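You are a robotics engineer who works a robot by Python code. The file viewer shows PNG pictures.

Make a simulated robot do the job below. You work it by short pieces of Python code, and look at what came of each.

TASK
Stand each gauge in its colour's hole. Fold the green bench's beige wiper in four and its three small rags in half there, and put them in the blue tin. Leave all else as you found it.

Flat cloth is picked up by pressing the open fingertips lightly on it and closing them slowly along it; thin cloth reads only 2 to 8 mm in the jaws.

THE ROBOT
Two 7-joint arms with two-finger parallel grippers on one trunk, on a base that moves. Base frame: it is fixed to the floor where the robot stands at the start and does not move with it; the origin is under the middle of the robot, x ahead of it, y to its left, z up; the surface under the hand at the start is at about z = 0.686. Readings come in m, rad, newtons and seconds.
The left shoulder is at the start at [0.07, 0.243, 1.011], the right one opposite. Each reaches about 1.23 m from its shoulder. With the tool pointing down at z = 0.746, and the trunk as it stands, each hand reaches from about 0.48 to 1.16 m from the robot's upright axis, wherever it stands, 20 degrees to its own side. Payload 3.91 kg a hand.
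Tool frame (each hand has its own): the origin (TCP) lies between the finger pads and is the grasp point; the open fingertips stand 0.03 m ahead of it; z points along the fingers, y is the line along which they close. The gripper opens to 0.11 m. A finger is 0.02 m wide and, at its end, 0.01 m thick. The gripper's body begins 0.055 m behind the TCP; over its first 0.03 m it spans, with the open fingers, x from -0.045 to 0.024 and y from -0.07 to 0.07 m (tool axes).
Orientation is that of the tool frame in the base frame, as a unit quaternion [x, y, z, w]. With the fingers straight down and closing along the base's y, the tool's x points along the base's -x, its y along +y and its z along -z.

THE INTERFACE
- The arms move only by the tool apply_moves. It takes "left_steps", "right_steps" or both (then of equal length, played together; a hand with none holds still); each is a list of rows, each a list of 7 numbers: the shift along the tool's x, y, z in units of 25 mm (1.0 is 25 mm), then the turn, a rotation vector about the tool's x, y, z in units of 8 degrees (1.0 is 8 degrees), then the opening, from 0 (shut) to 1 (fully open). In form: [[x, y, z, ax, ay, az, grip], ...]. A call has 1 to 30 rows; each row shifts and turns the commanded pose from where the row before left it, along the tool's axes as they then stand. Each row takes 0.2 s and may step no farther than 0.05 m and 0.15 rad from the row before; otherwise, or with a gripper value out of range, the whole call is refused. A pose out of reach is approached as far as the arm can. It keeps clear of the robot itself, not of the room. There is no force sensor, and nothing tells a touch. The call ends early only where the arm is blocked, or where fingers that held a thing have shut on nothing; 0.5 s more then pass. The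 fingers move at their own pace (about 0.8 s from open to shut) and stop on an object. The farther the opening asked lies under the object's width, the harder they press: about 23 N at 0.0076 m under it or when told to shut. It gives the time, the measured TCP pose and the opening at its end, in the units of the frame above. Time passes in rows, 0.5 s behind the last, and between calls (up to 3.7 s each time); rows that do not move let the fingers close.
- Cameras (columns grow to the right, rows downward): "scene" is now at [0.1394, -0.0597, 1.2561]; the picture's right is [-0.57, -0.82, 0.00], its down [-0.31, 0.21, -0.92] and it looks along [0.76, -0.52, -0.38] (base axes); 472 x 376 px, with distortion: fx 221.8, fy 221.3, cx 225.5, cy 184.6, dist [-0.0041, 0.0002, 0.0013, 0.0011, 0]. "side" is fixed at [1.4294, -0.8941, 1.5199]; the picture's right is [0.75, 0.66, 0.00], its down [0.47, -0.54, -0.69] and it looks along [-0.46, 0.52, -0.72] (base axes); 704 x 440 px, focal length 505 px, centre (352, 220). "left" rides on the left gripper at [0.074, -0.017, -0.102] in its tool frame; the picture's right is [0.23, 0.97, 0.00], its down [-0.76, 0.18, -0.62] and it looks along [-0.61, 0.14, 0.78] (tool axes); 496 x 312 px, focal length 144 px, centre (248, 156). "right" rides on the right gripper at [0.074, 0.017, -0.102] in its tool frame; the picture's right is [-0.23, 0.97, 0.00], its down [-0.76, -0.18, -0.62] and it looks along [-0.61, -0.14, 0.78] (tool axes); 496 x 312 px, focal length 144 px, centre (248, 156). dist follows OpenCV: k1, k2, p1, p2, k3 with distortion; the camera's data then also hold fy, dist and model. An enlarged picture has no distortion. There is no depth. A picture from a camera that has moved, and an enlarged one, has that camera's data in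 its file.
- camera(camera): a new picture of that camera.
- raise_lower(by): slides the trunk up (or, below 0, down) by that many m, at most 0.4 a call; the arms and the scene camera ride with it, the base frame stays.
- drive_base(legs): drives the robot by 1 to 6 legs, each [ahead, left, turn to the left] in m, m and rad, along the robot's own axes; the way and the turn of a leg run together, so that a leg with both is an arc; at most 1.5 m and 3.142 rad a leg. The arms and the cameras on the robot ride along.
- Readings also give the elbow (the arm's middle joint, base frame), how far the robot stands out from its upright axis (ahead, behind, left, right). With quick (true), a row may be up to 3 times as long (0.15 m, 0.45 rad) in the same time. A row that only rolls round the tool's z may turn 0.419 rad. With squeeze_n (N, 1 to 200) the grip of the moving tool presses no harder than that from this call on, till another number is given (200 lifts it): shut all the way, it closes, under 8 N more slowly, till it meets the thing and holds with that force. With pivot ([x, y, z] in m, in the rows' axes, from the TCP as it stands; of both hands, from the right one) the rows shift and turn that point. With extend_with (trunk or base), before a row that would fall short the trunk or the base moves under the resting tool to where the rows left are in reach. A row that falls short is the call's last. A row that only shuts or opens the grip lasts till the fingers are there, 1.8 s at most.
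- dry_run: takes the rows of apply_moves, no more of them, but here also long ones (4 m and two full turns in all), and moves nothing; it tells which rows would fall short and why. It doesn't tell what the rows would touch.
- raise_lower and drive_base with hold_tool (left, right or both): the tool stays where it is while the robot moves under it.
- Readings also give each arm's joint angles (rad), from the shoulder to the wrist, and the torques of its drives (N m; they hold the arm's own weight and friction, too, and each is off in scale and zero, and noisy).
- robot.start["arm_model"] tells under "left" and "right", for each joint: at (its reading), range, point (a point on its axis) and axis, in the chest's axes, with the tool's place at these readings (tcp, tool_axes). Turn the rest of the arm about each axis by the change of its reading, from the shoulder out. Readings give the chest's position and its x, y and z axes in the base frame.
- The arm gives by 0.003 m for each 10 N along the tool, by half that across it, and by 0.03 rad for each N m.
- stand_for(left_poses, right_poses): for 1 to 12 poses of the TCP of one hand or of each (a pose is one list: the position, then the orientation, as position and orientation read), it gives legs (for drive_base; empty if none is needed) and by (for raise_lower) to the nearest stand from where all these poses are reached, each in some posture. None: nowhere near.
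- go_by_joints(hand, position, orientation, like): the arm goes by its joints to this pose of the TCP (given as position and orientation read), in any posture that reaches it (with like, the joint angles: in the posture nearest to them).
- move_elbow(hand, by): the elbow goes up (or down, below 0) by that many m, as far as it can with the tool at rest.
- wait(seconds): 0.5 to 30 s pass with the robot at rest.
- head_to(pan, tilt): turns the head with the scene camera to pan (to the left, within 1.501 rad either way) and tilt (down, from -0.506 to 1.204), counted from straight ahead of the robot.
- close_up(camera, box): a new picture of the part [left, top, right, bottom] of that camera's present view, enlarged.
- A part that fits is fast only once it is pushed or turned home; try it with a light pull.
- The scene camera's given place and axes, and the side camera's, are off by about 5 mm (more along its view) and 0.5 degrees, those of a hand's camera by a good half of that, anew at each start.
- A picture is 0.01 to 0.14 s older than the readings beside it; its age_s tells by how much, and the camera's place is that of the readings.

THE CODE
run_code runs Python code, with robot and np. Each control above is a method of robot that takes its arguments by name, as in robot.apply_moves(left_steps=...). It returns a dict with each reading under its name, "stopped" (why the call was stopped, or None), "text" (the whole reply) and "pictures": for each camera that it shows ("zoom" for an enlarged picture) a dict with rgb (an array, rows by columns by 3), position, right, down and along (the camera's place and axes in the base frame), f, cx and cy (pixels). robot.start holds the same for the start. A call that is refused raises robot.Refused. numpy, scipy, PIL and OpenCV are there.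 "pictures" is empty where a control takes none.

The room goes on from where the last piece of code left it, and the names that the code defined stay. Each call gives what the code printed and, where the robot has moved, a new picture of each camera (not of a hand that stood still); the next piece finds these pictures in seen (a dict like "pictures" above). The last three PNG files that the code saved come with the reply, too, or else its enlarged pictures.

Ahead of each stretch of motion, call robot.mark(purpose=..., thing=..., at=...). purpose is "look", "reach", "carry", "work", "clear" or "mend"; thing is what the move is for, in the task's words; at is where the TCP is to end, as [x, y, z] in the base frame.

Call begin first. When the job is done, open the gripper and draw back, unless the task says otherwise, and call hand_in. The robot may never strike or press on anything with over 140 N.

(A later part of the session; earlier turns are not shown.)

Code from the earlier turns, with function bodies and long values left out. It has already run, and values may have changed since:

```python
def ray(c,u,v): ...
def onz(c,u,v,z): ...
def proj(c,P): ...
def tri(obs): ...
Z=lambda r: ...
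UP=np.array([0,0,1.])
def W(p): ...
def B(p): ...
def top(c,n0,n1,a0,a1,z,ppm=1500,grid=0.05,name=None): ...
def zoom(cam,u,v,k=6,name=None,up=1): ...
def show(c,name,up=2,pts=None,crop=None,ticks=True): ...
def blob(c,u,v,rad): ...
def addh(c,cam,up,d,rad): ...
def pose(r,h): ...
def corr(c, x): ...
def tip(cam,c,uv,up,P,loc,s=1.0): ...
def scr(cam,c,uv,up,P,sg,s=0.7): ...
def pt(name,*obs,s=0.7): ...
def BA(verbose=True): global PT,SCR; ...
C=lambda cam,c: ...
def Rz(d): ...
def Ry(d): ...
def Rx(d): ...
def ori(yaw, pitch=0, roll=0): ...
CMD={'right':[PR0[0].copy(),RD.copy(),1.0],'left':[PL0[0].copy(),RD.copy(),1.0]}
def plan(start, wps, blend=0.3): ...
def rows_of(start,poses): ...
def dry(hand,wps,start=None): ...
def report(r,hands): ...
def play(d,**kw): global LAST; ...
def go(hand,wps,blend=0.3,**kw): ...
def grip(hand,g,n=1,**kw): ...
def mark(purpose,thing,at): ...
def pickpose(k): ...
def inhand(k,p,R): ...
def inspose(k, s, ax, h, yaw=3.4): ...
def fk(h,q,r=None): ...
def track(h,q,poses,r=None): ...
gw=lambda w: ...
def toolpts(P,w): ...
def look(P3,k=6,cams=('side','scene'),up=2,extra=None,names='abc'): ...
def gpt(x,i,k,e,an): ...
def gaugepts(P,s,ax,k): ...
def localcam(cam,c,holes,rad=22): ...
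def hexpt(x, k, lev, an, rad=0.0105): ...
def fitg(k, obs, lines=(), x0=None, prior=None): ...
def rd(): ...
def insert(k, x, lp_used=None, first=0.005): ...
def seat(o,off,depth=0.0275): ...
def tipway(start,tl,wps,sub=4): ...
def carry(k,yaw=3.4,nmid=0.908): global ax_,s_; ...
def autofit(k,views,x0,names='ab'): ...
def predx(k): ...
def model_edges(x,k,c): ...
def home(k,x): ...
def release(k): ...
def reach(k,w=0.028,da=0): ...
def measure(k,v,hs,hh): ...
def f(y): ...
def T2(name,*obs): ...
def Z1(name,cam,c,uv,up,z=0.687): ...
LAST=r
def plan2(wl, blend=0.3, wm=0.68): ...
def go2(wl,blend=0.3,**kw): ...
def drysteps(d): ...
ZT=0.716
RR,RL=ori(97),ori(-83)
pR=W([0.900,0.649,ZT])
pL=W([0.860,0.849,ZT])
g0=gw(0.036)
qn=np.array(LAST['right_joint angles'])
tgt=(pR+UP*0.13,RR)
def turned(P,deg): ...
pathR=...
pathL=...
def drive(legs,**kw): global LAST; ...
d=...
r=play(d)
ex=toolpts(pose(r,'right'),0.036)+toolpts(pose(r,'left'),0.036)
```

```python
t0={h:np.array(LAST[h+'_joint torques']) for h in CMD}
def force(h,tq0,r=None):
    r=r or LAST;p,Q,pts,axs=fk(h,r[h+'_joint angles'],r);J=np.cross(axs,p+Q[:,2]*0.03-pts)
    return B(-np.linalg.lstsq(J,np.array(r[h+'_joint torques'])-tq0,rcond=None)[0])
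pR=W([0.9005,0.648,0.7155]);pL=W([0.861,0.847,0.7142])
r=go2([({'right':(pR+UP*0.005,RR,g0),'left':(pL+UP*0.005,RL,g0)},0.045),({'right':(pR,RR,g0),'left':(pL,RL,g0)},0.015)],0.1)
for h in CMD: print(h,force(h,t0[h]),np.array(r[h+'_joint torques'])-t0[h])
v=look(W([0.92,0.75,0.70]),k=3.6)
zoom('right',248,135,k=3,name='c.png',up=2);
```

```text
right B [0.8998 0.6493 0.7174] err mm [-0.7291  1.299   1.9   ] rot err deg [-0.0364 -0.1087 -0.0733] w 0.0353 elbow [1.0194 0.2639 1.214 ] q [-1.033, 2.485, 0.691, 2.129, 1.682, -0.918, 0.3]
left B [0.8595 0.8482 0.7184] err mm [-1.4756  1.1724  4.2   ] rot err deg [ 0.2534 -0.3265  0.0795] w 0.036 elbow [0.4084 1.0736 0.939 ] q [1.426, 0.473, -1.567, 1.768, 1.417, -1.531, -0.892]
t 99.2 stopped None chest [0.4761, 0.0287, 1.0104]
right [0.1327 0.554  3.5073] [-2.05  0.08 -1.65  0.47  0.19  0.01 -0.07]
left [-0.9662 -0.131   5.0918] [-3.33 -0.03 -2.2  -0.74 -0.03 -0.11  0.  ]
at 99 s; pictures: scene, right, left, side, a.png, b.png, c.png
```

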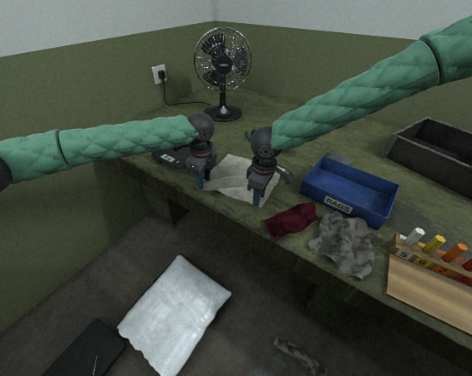

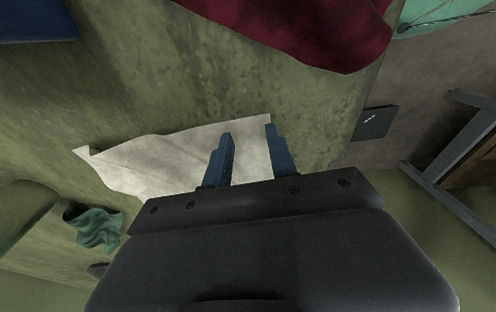

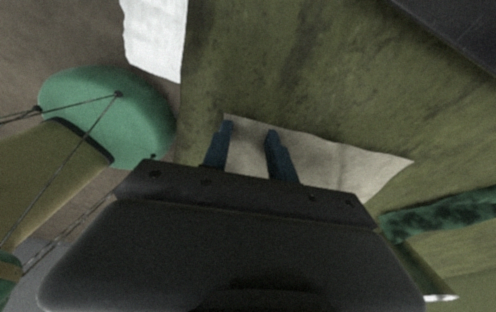

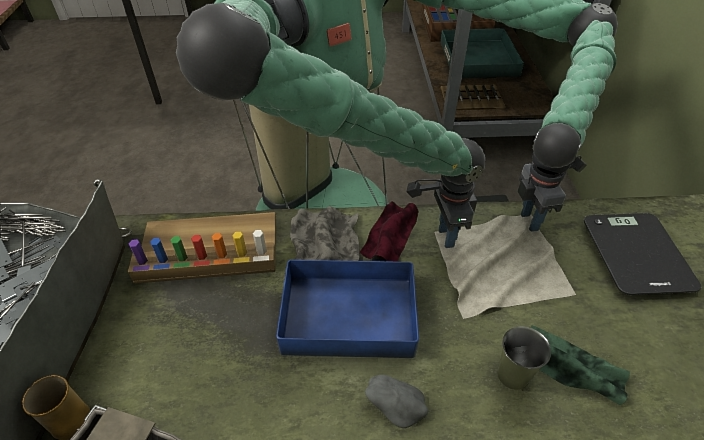

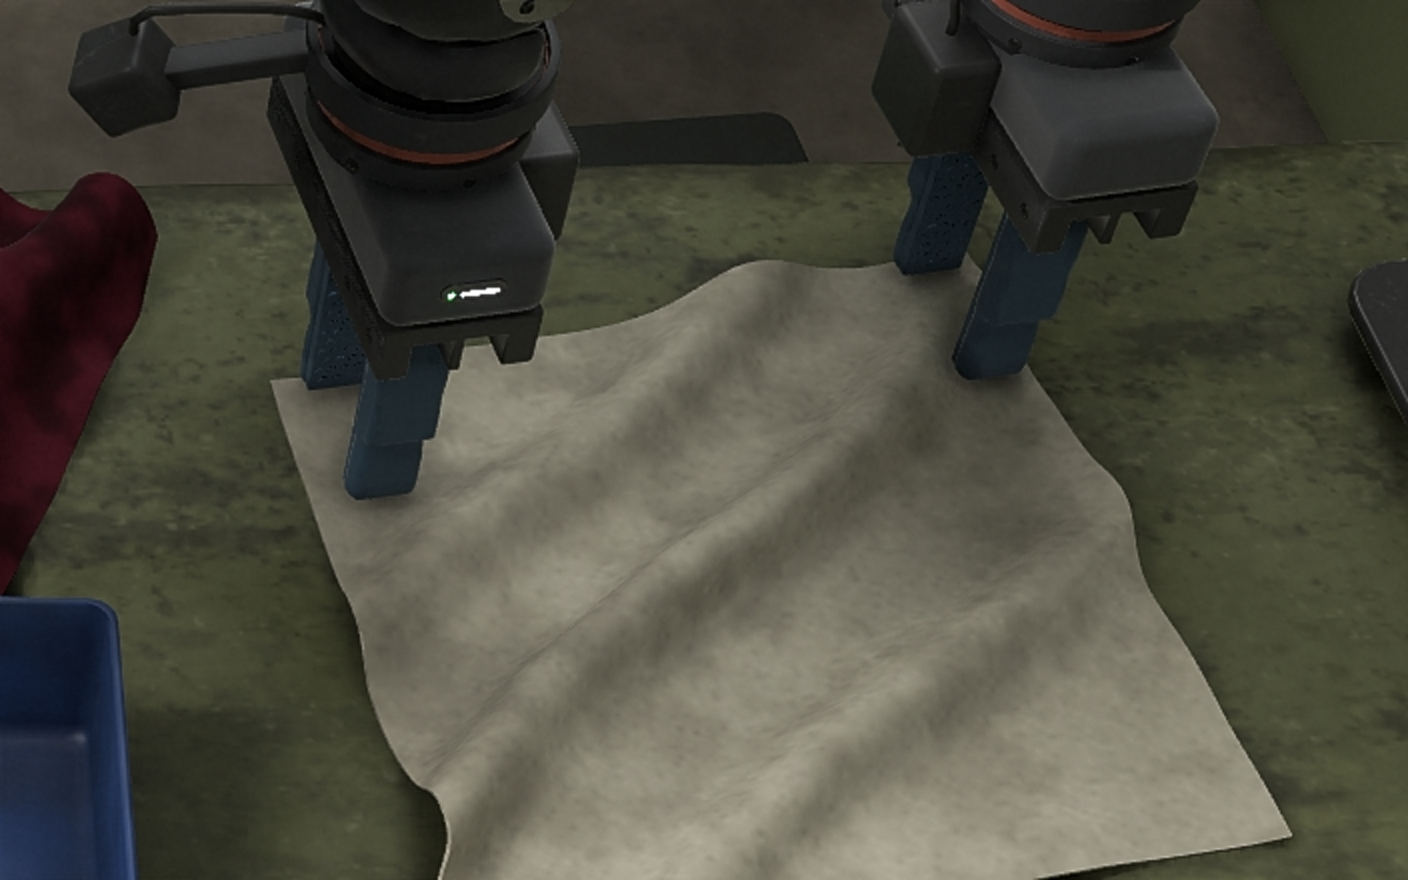

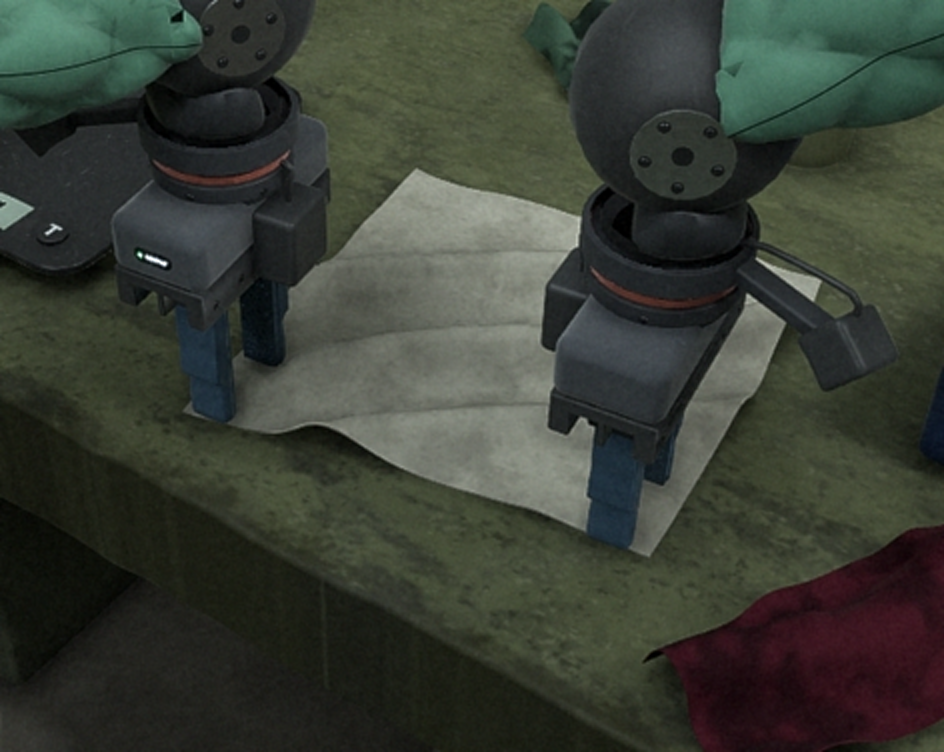

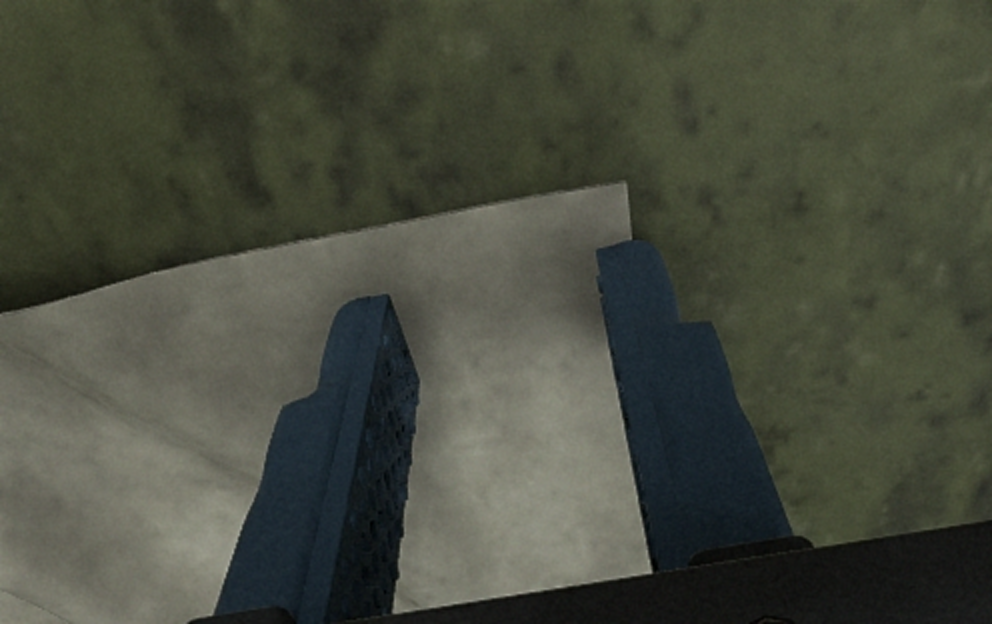

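```python
mark('work','beige wiper',pR)
ws=[0.032,0.028,0.024,0.020,0.016,0.012,0.008,0.004,0.0]
r=play({'right':[(pR-UP*0.0005,RR,gw(w)) for w in ws],'left':[(pL,RL,gw(w)) for w in ws]})
for h in CMD: print(h,force(h,t0[h]))
v=look(W([0.92,0.75,0.70]),k=3.6)
zoom('right',248,135,k=3,name='c.png',up=2);
```

```text
right B [0.9003 0.6494 0.7174] err mm [-0.2355  1.3784  2.4   ] rot err deg [0.0364 0.1087 0.0795] w 0.0025 elbow [1.0195 0.2625 1.213 ] q [-1.033, 2.484, 0.693, 2.128, 1.688, -0.916, 0.291]
left B [0.8598 0.8483 0.7184] err mm [-1.1953  1.3188  4.2   ] rot err deg [ 0.0359 -0.2537  0.1828] w 0.0025 elbow [0.4084 1.0736 0.938 ] q [1.424, 0.473, -1.566, 1.766, 1.421, -1.531, -0.894]
t 103.0 stopped None chest [0.4758, 0.0289, 1.0102]
right [-0.0902  1.5868  4.8824]
left [-0.4454 -0.4505  5.121 ]
at 103 s; pictures: scene, right, left, side, a.png, b.png, c.png
```

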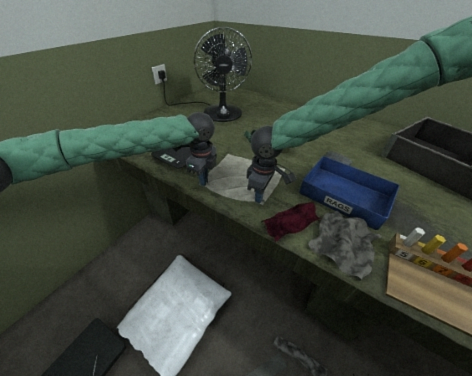

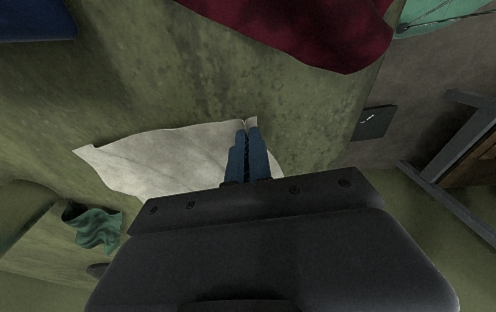

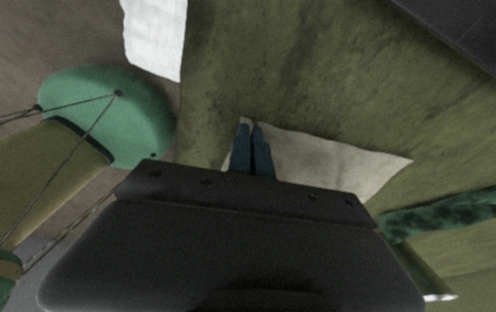

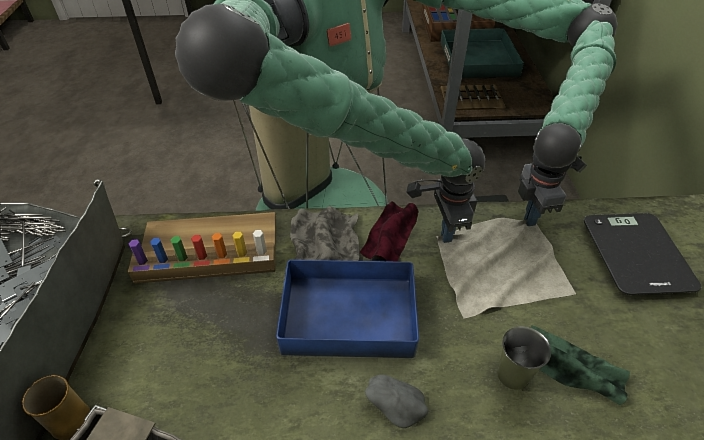

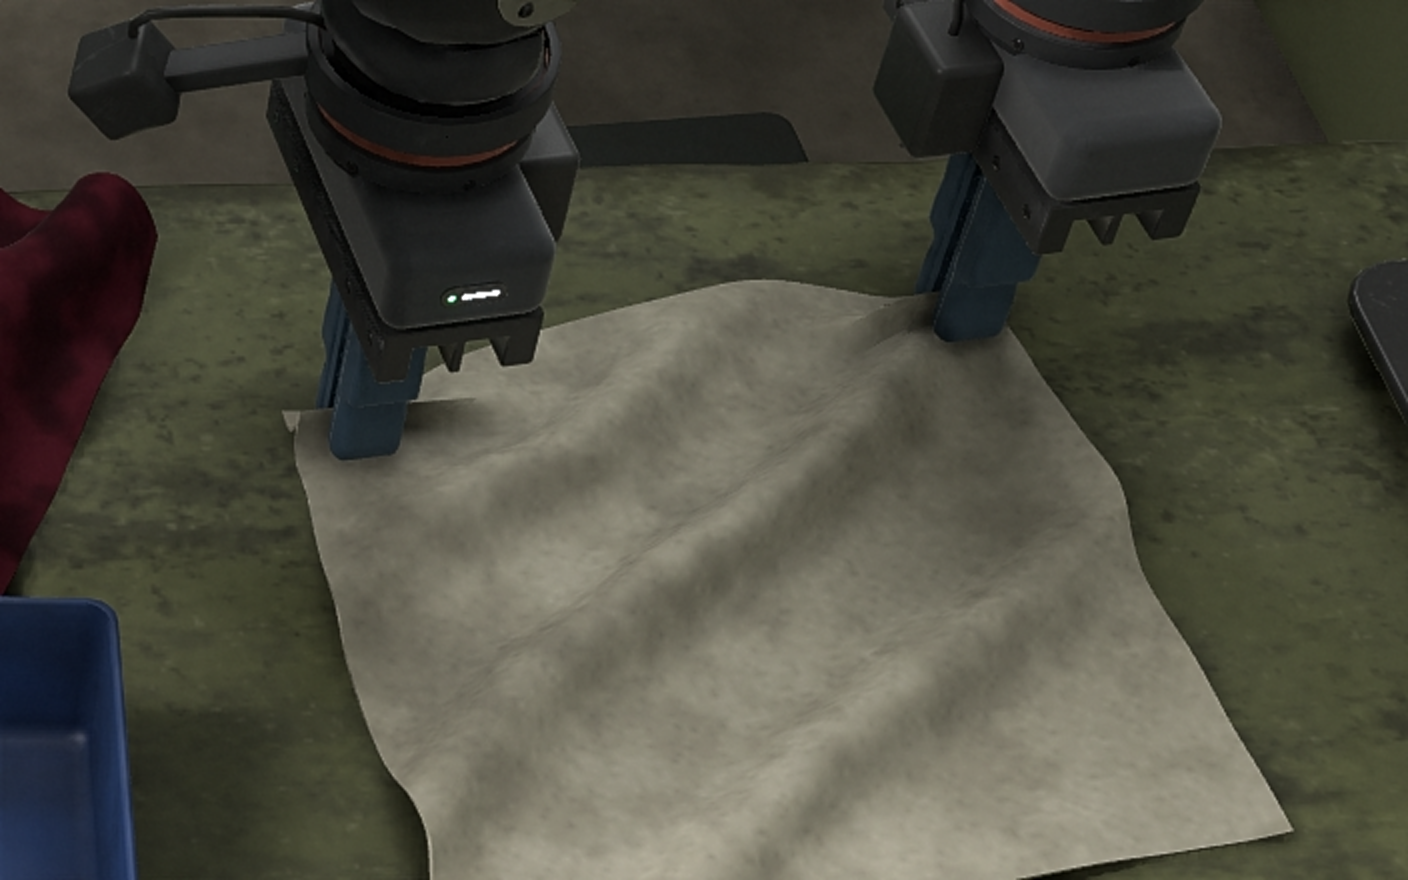

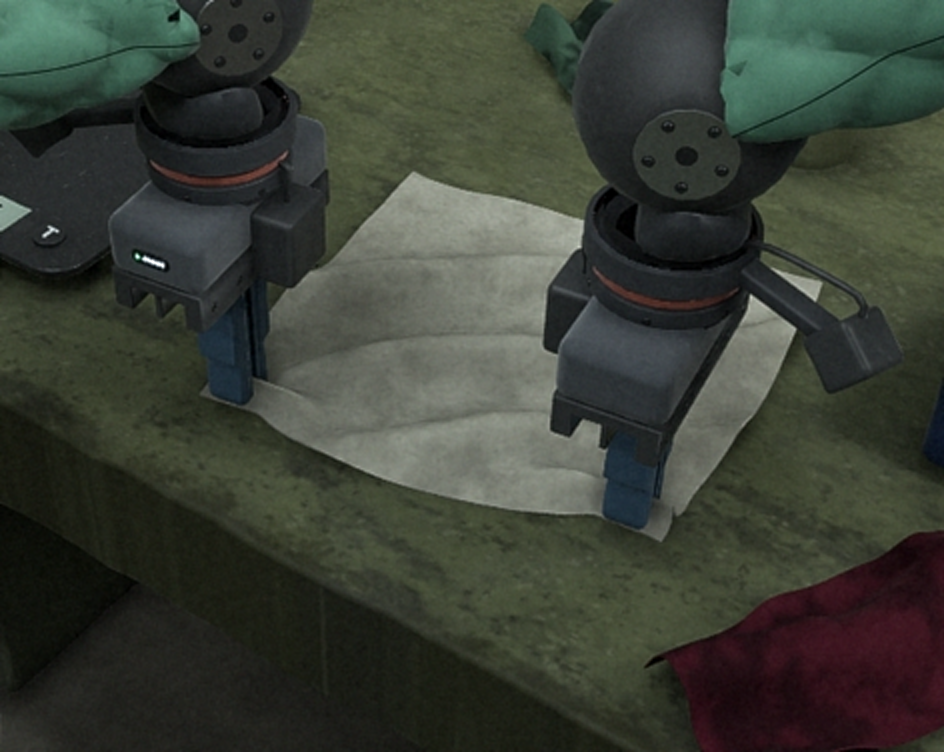

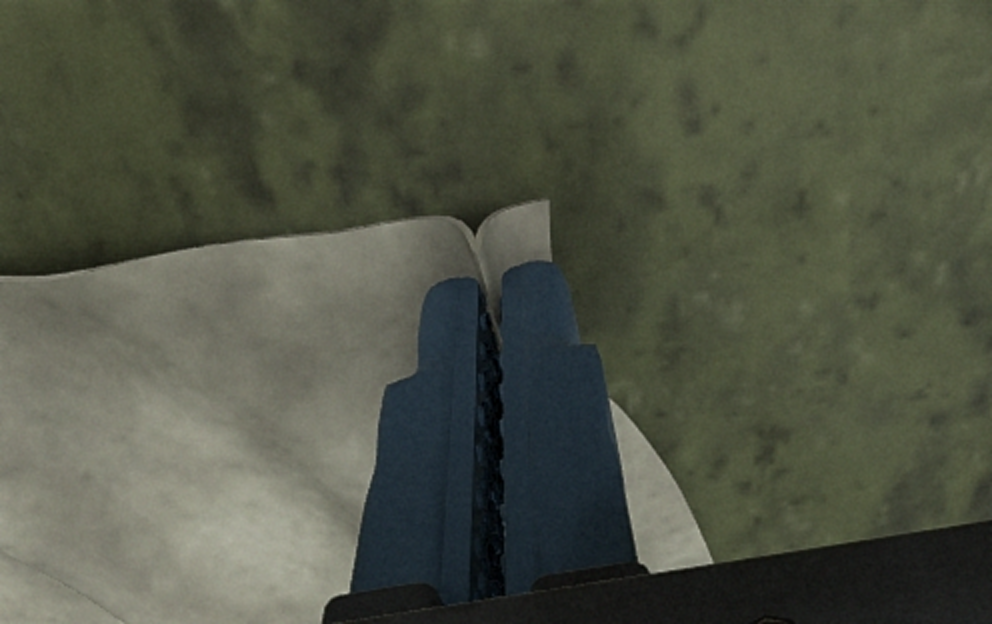

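```python
u=W([np.cos(np.radians(8)),np.sin(np.radians(8)),0]);lat=np.cross(UP,u)
mark('work','beige wiper',W([1.08,0.665,0.73]))
r=go2([({'right':(pR+UP*0.02-u*0.008-lat*0.002,RR,0),'left':(pL+UP*0.021-u*0.008+lat*0.002,RL,0)},0.05),({'right':(pR+UP*0.062-u*0.015-lat*0.003,RR,0),'left':(pL+UP*0.063-u*0.015+lat*0.003,RL,0)},0.08)],0.3)
v=look(W([0.96,0.75,0.71]),k=3.2)
zoom('right',200,135,k=1.6,name='c.png',up=2);
```

```text
right B [0.8859 0.6441 0.7773] err mm [-0.2048  1.1641 -0.2   ] rot err deg [0.0727 0.2174 0.0795] w 0.0023 elbow [1.0079 0.2361 1.243 ] q [-0.946, 2.456, 0.73, 2.176, 1.766, -0.983, 0.278]
left B [0.844  0.8488 0.7795] err mm [-1.7034  0.9381  2.3   ] rot err deg [ 0.0359 -0.2537  0.1828] w 0.0025 elbow [0.3962 1.0826 0.97  ] q [1.484, 0.503, -1.529, 1.82, 1.485, -1.585, -0.873]
t 104.5 stopped None chest [0.4762, 0.0287, 1.0108]
at 105 s; pictures: scene, right, left, side, a.png, b.png, c.png
```

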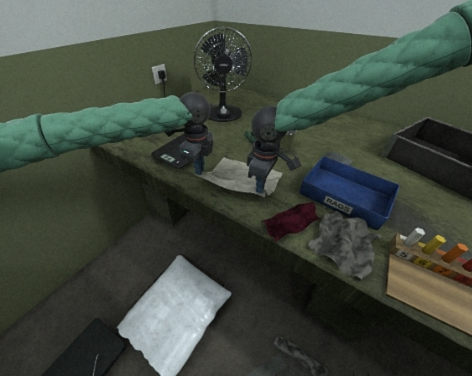

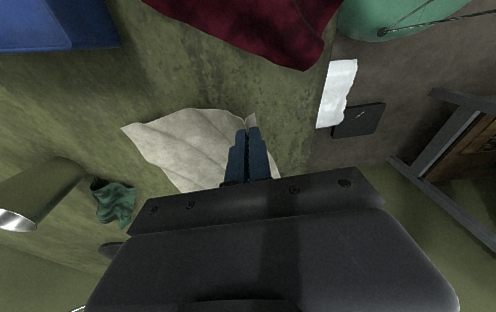

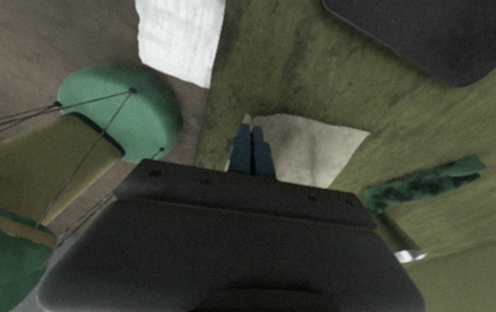

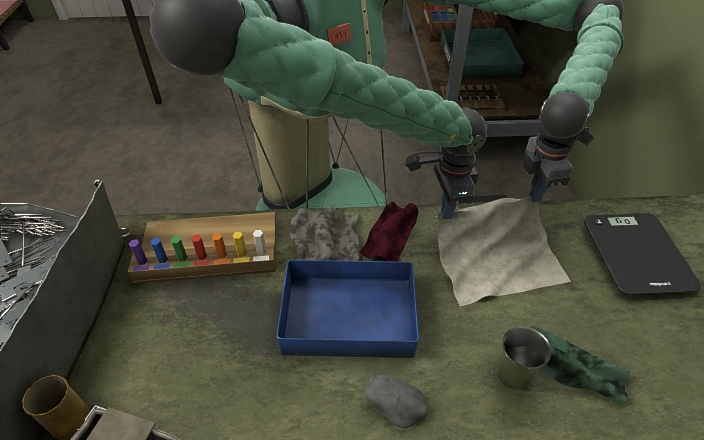

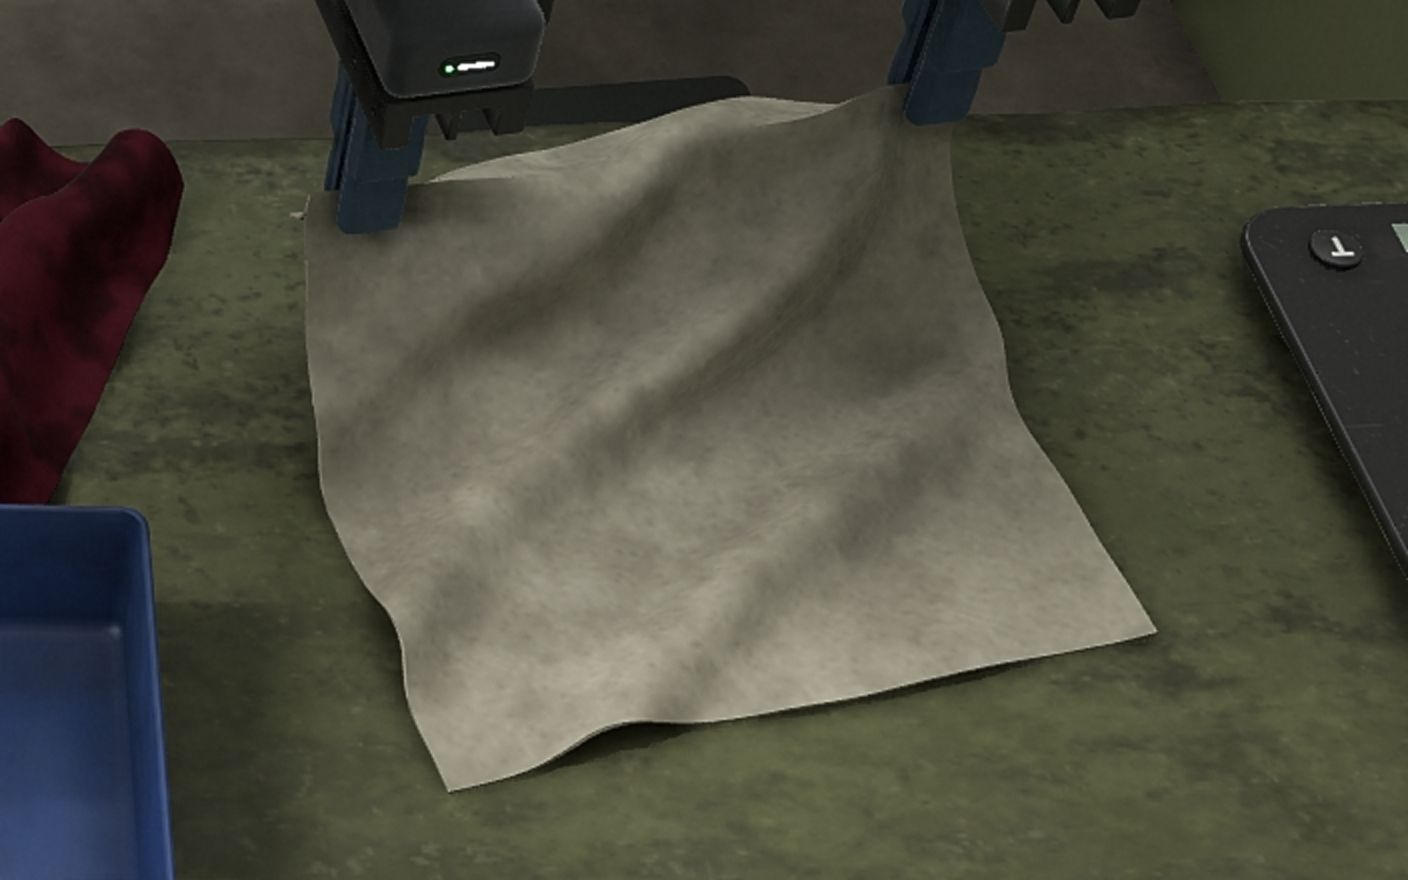

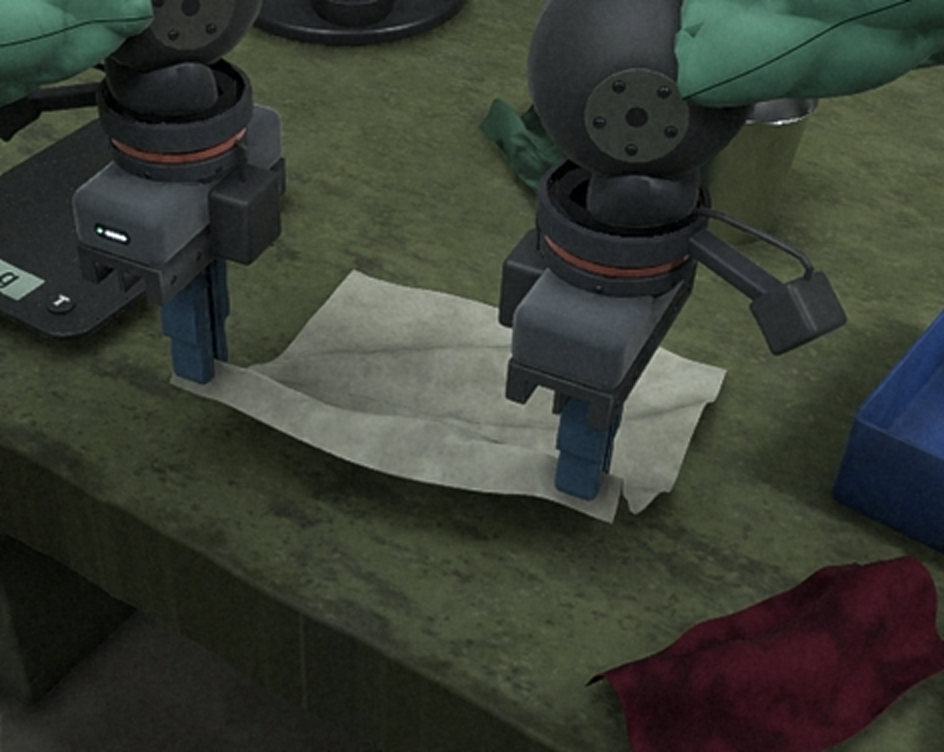

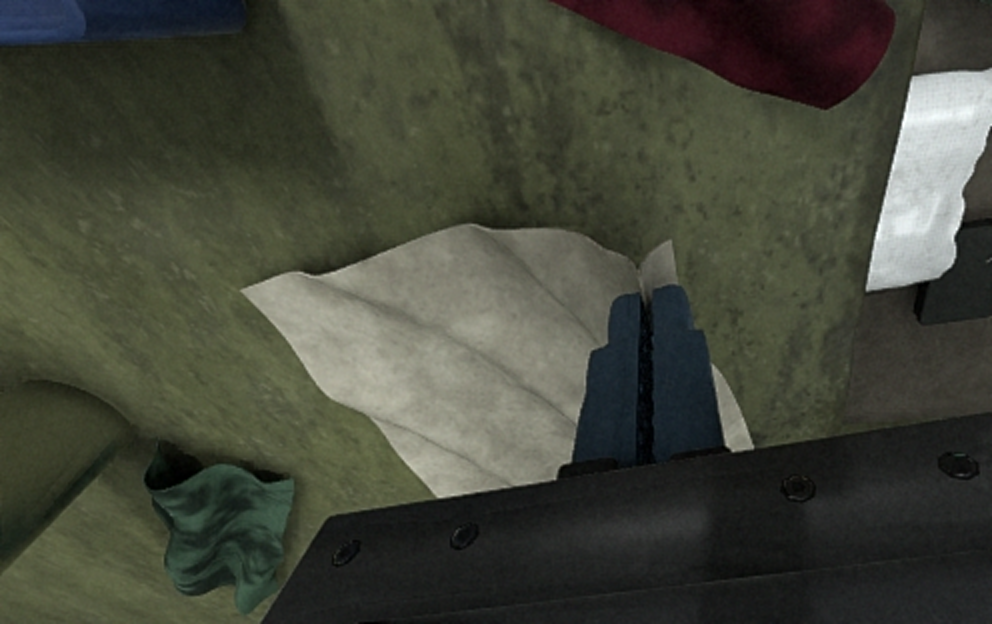

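```python
FR=T2('FR',('side',v['side'],(449,791),2),('scene',v['scene'],(727,370),2))
FL=T2('FL',('side',v['side'],(1157,631),2),('scene',v['scene'],(355,270),2))
FR=Z1('FR','side',v['side'],(449,791),2,0.689);FL=Z1('FL','side',v['side'],(1157,631),2,0.689)
e=(FL-FR)/np.linalg.norm(FL-FR);ub=np.array([e[1],-e[0],0]);print(np.linalg.norm(FL-FR),np.degrees(np.arctan2(ub[1],ub[0])))
print(np.linalg.norm(CMD['right'][0]-CMD['left'][0]))
def fp(x,h):
    # x: distance short of the far edge, h: fingertip height over the bench
    a=FR+e*0.021-ub*x;b=FL-e*0.017-ub*x;a[2]=b[2]=ZT+h
    return {'right':(W(a),ori(99),0),'left':(W(b)-UP*0.002,ori(-81),0)}
print((FR-B(CMD['right'][0]))@ub,(FL-B(CMD['left'][0]))@ub,(B(CMD['right'][0])-FR)@e,(FL-B(CMD['left'][0]))@e)
d=plan2([(fp(0.155,0.082),0.08),(fp(0.115,0.085),0.08),(fp(0.078,0.068),0.08),(fp(0.055,0.045),0.07)],0.4)
r=play(d)
v=look(W([1.0,0.75,0.71]),k=3.2)
zoom('right',280,135,k=1.6,name='c.png',up=2);
```

```text
FR [1.0784 0.6448 0.6868] 0.1
FL [1.0304 0.8829 0.6895] 0.7
FR [1.0798 0.6443 0.689 ]
FL [1.0297 0.8839 0.689 ]
0.24476702102409525 11.825179153232648
0.20887333050921025
0.18994443986705534 0.1874255592419771 0.03834170971908351 -0.0024326151387945917
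right B [1.0212 0.655  0.7607] err mm [-0.5262  1.3326 -0.3   ] rot err deg [ 0.0404 -0.253  -0.0236] w 0.0023 elbow [1.0231 0.2145 1.208 ] q [-1.007, 2.395, 0.716, 1.936, 1.819, -1.028, -0.038]
left B [0.9777 0.8571 0.7608] err mm [-1.6402  1.0945  1.8   ] rot err deg [ 0.2591 -0.3221 -0.1263] w 0.0025 elbow [0.4984 1.0257 0.964 ] q [1.482, 0.288, -1.536, 1.463, 1.471, -1.562, -0.984]
t 107.3 stopped None chest [0.4776, 0.0272, 1.0093]
at 107 s; pictures: scene, right, left, side, a.png, b.png, c.png
```

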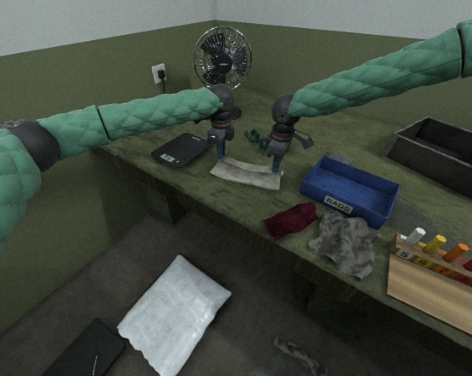

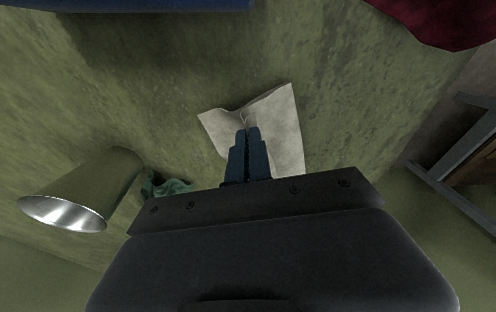

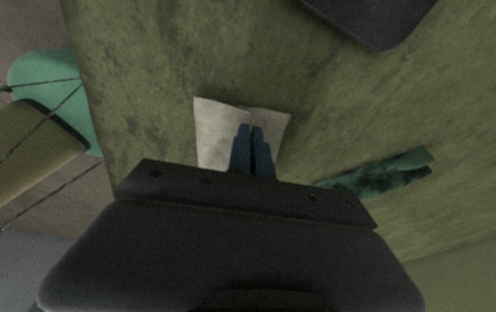

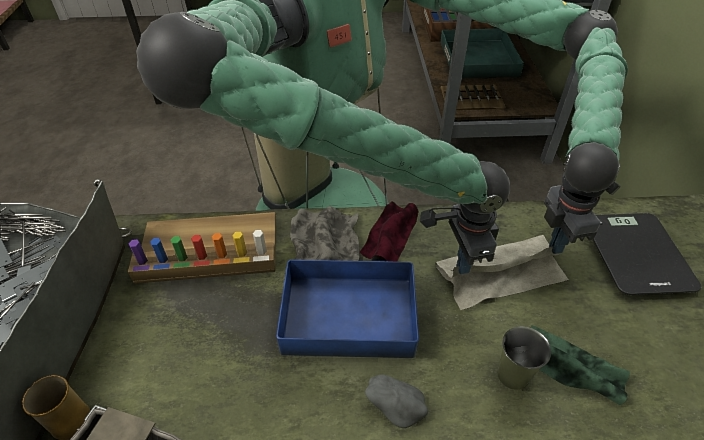

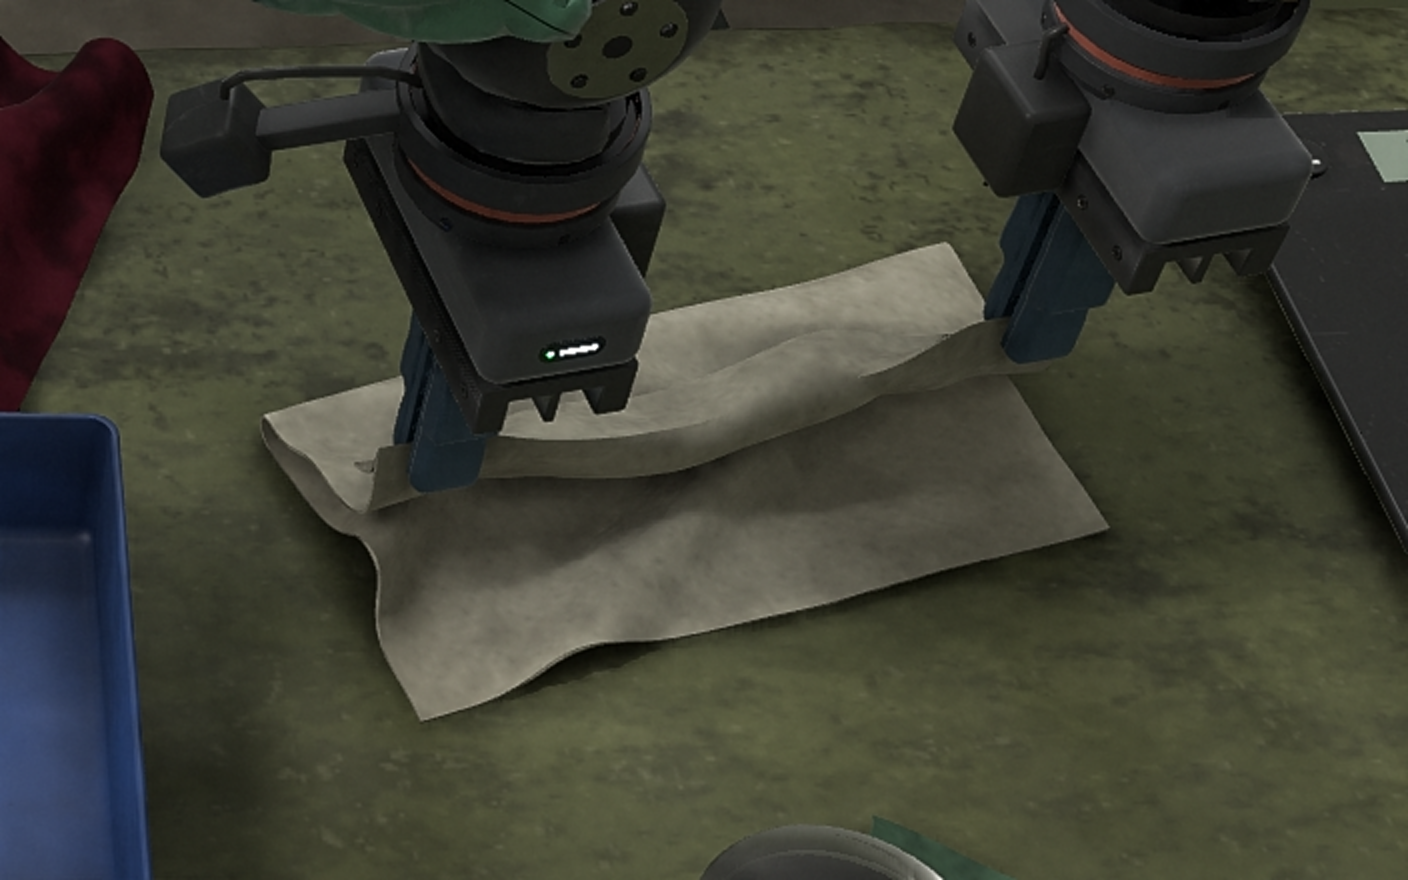

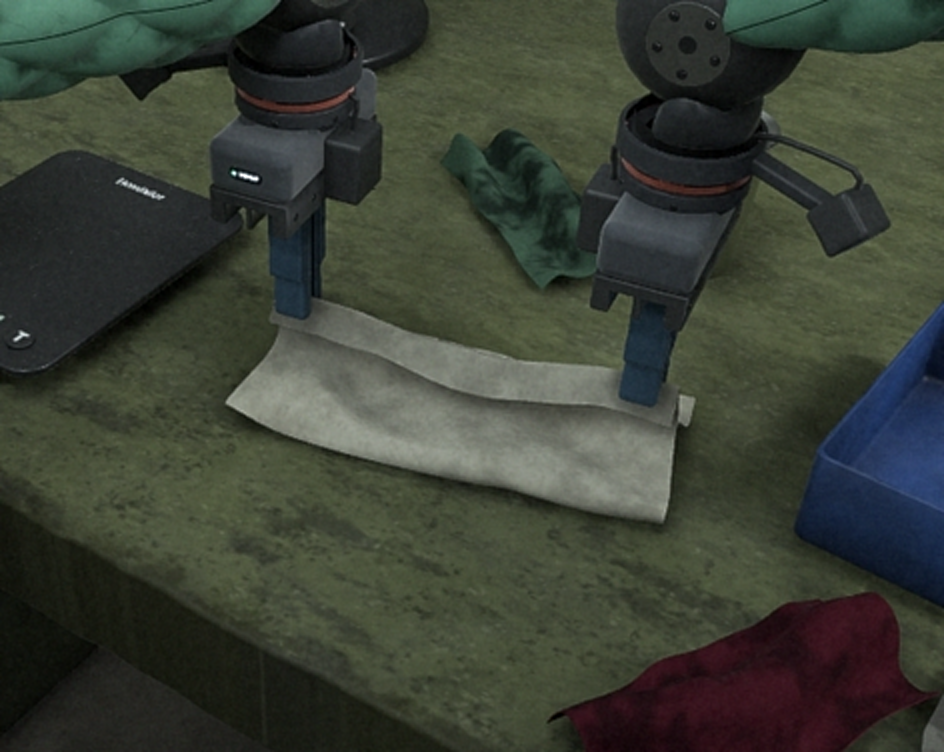

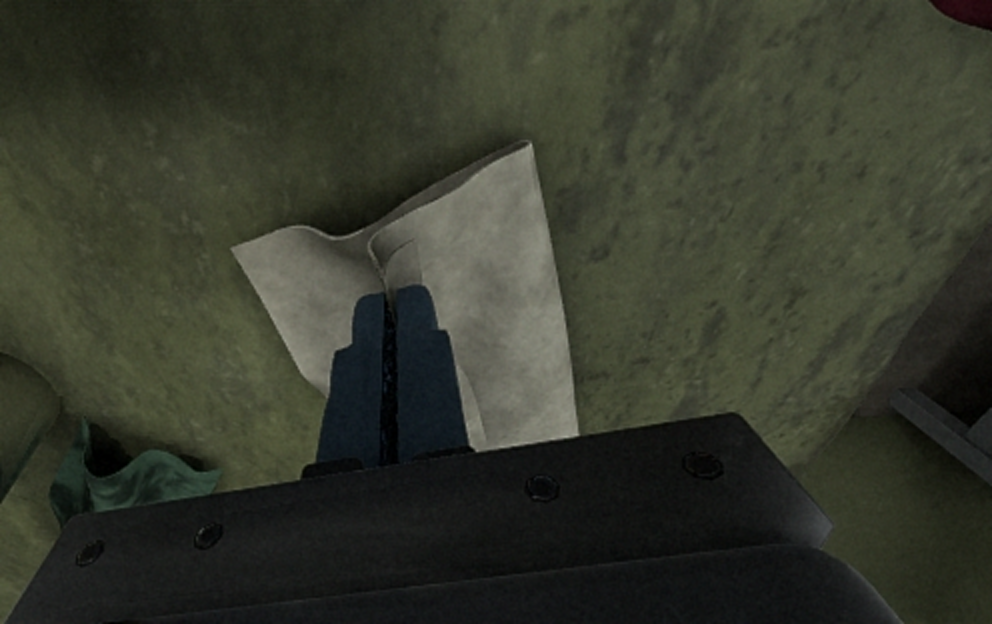

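```python
FR=Z1('FR','side',v['side'],(421,720),2,0.689);FL=Z1('FL','side',v['side'],(1109,527),2,0.689)
CR_=T2('crR',('side',v['side'],(263,420),2),('scene',v['scene'],(665,520),2))
CL_=T2('crL',('side',v['side'],(948,243),2),('scene',v['scene'],(226,403),2))
e=(FL-FR)/np.linalg.norm(FL-FR);ub=np.array([e[1],-e[0],0]);print(np.linalg.norm(FL-FR),np.degrees(np.arctan2(ub[1],ub[0])))
for h,F,Cc in(('right',FR,CR_),('left',FL,CL_)):
    t=B(pose(LAST,h)[0])-[0,0,0.03];print(h,'lower',np.linalg.norm(F-Cc),(F-Cc)@ub,'flap',(t-Cc)@ub,(t-Cc)[2],'to far',(F-t)@ub,'lat',(t-F)@e,(Cc-F)@e)
```

```text
FR [1.0882 0.6436 0.689 ]
FL [1.0252 0.8807 0.689 ]
crR [0.9725 0.6125 0.6944] 0.5
crL [0.9098 0.8607 0.6996] 0.5
0.24535436673815958 14.878884236772121
right lower 0.11991242401111069 0.11979114112609113 flap 0.05795674084012957 0.0363212209441488 to far 0.061834400285961565 lat 0.02819539791945883 -0.000375067724083236
left lower 0.1175495692327658 0.11661841120140985 flap 0.06466109292426993 0.031247333023319723 to far 0.05195731827713994 lat -0.010629616786136041 0.010329018121146234
at 107 s; pictures: none, as the robot has not moved
```

```python
def fp(xr,xl,h,w=0):
    a=FR+e*0.021-ub*xr;b=FL-e*0.018-ub*xl;a[2]=b[2]=ZT+h
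    return {'right':(W(a),ori(102),gw(w)),'left':(W(b)-UP*0.002,ori(-78),gw(w))}
r=go2([(fp(0.047,0.045,0.03),0.05),(fp(0.038,0.039,0.016),0.04)],0.2)
mark('clear','beige wiper',fp(0.03,0.03,0.09)['right'][0])
a=fp(0.038,0.039,0.016,0.034);r=play({h:[a[h]] for h in a})
r=go2([(fp(0.033,0.034,0.04,0.036),0.06),(fp(0.03,0.03,0.085,0.036),0.12)],0.2)
v=look(W([1.0,0.75,0.71]),k=3.2)
zoom('right',280,135,k=1.6,name='c.png',up=2);
```

```text
right B [1.046  0.6555 0.732 ] err mm [-0.0684  1.3379 -0.    ] rot err deg [ 0.      0.     -0.2055] w 0.0023 elbow [1.0294 0.2209 1.189 ] q [-1.056, 2.395, 0.71, 1.878, 1.81, -1.005, -0.134]
left B [0.9905 0.8547 0.7319] err mm [-1.5731  1.4036  1.9   ] rot err deg [ 0.2519  0.047  -0.0505] w 0.0025 elbow [0.5098 1.016  0.948 ] q [1.452, 0.258, -1.546, 1.415, 1.447, -1.543, -0.949]
t 108.7 stopped None chest [0.4776, 0.0272, 1.0093]
right B [1.046  0.6553 0.7316] err mm [-0.066   1.1965 -0.4   ] rot err deg [ 0.0316  0.1102 -0.0505] w 0.0344 elbow [1.0294 0.2209 1.188 ] q [-1.058, 2.395, 0.71, 1.876, 1.812, -1.005, -0.134]
left B [0.9908 0.8541 0.7324] err mm [-1.2804  0.8429  2.4   ] rot err deg [ 0.2519  0.047  -0.0505] w 0.0346 elbow [0.5106 1.0153 0.9481] q [1.452, 0.257, -1.546, 1.414, 1.447, -1.543, -0.949]
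t 109.3 stopped None chest [0.4775, 0.0272, 1.0093]
right B [1.0528 0.6576 0.8012] err mm [-0.9781  1.4537  0.2   ] rot err deg [ 0.1101 -0.0316 -0.2055] w 0.0344 elbow [1.0185 0.2009 1.217 ] q [-0.972, 2.377, 0.738, 1.873, 1.887, -1.093, -0.182]
left B [0.9987 0.8563 0.8018] err mm [-2.0948  0.6498  2.8   ] rot err deg [ 0.2519  0.047  -0.0505] w 0.0346 elbow [0.5169 1.0147 0.985 ] q [1.52, 0.246, -1.511, 1.4, 1.503, -1.604, -0.956]
t 110.9 stopped None chest [0.4768, 0.0273, 1.0091]
at 111 s; pictures: scene, right, left, side, a.png, b.png, c.png
```

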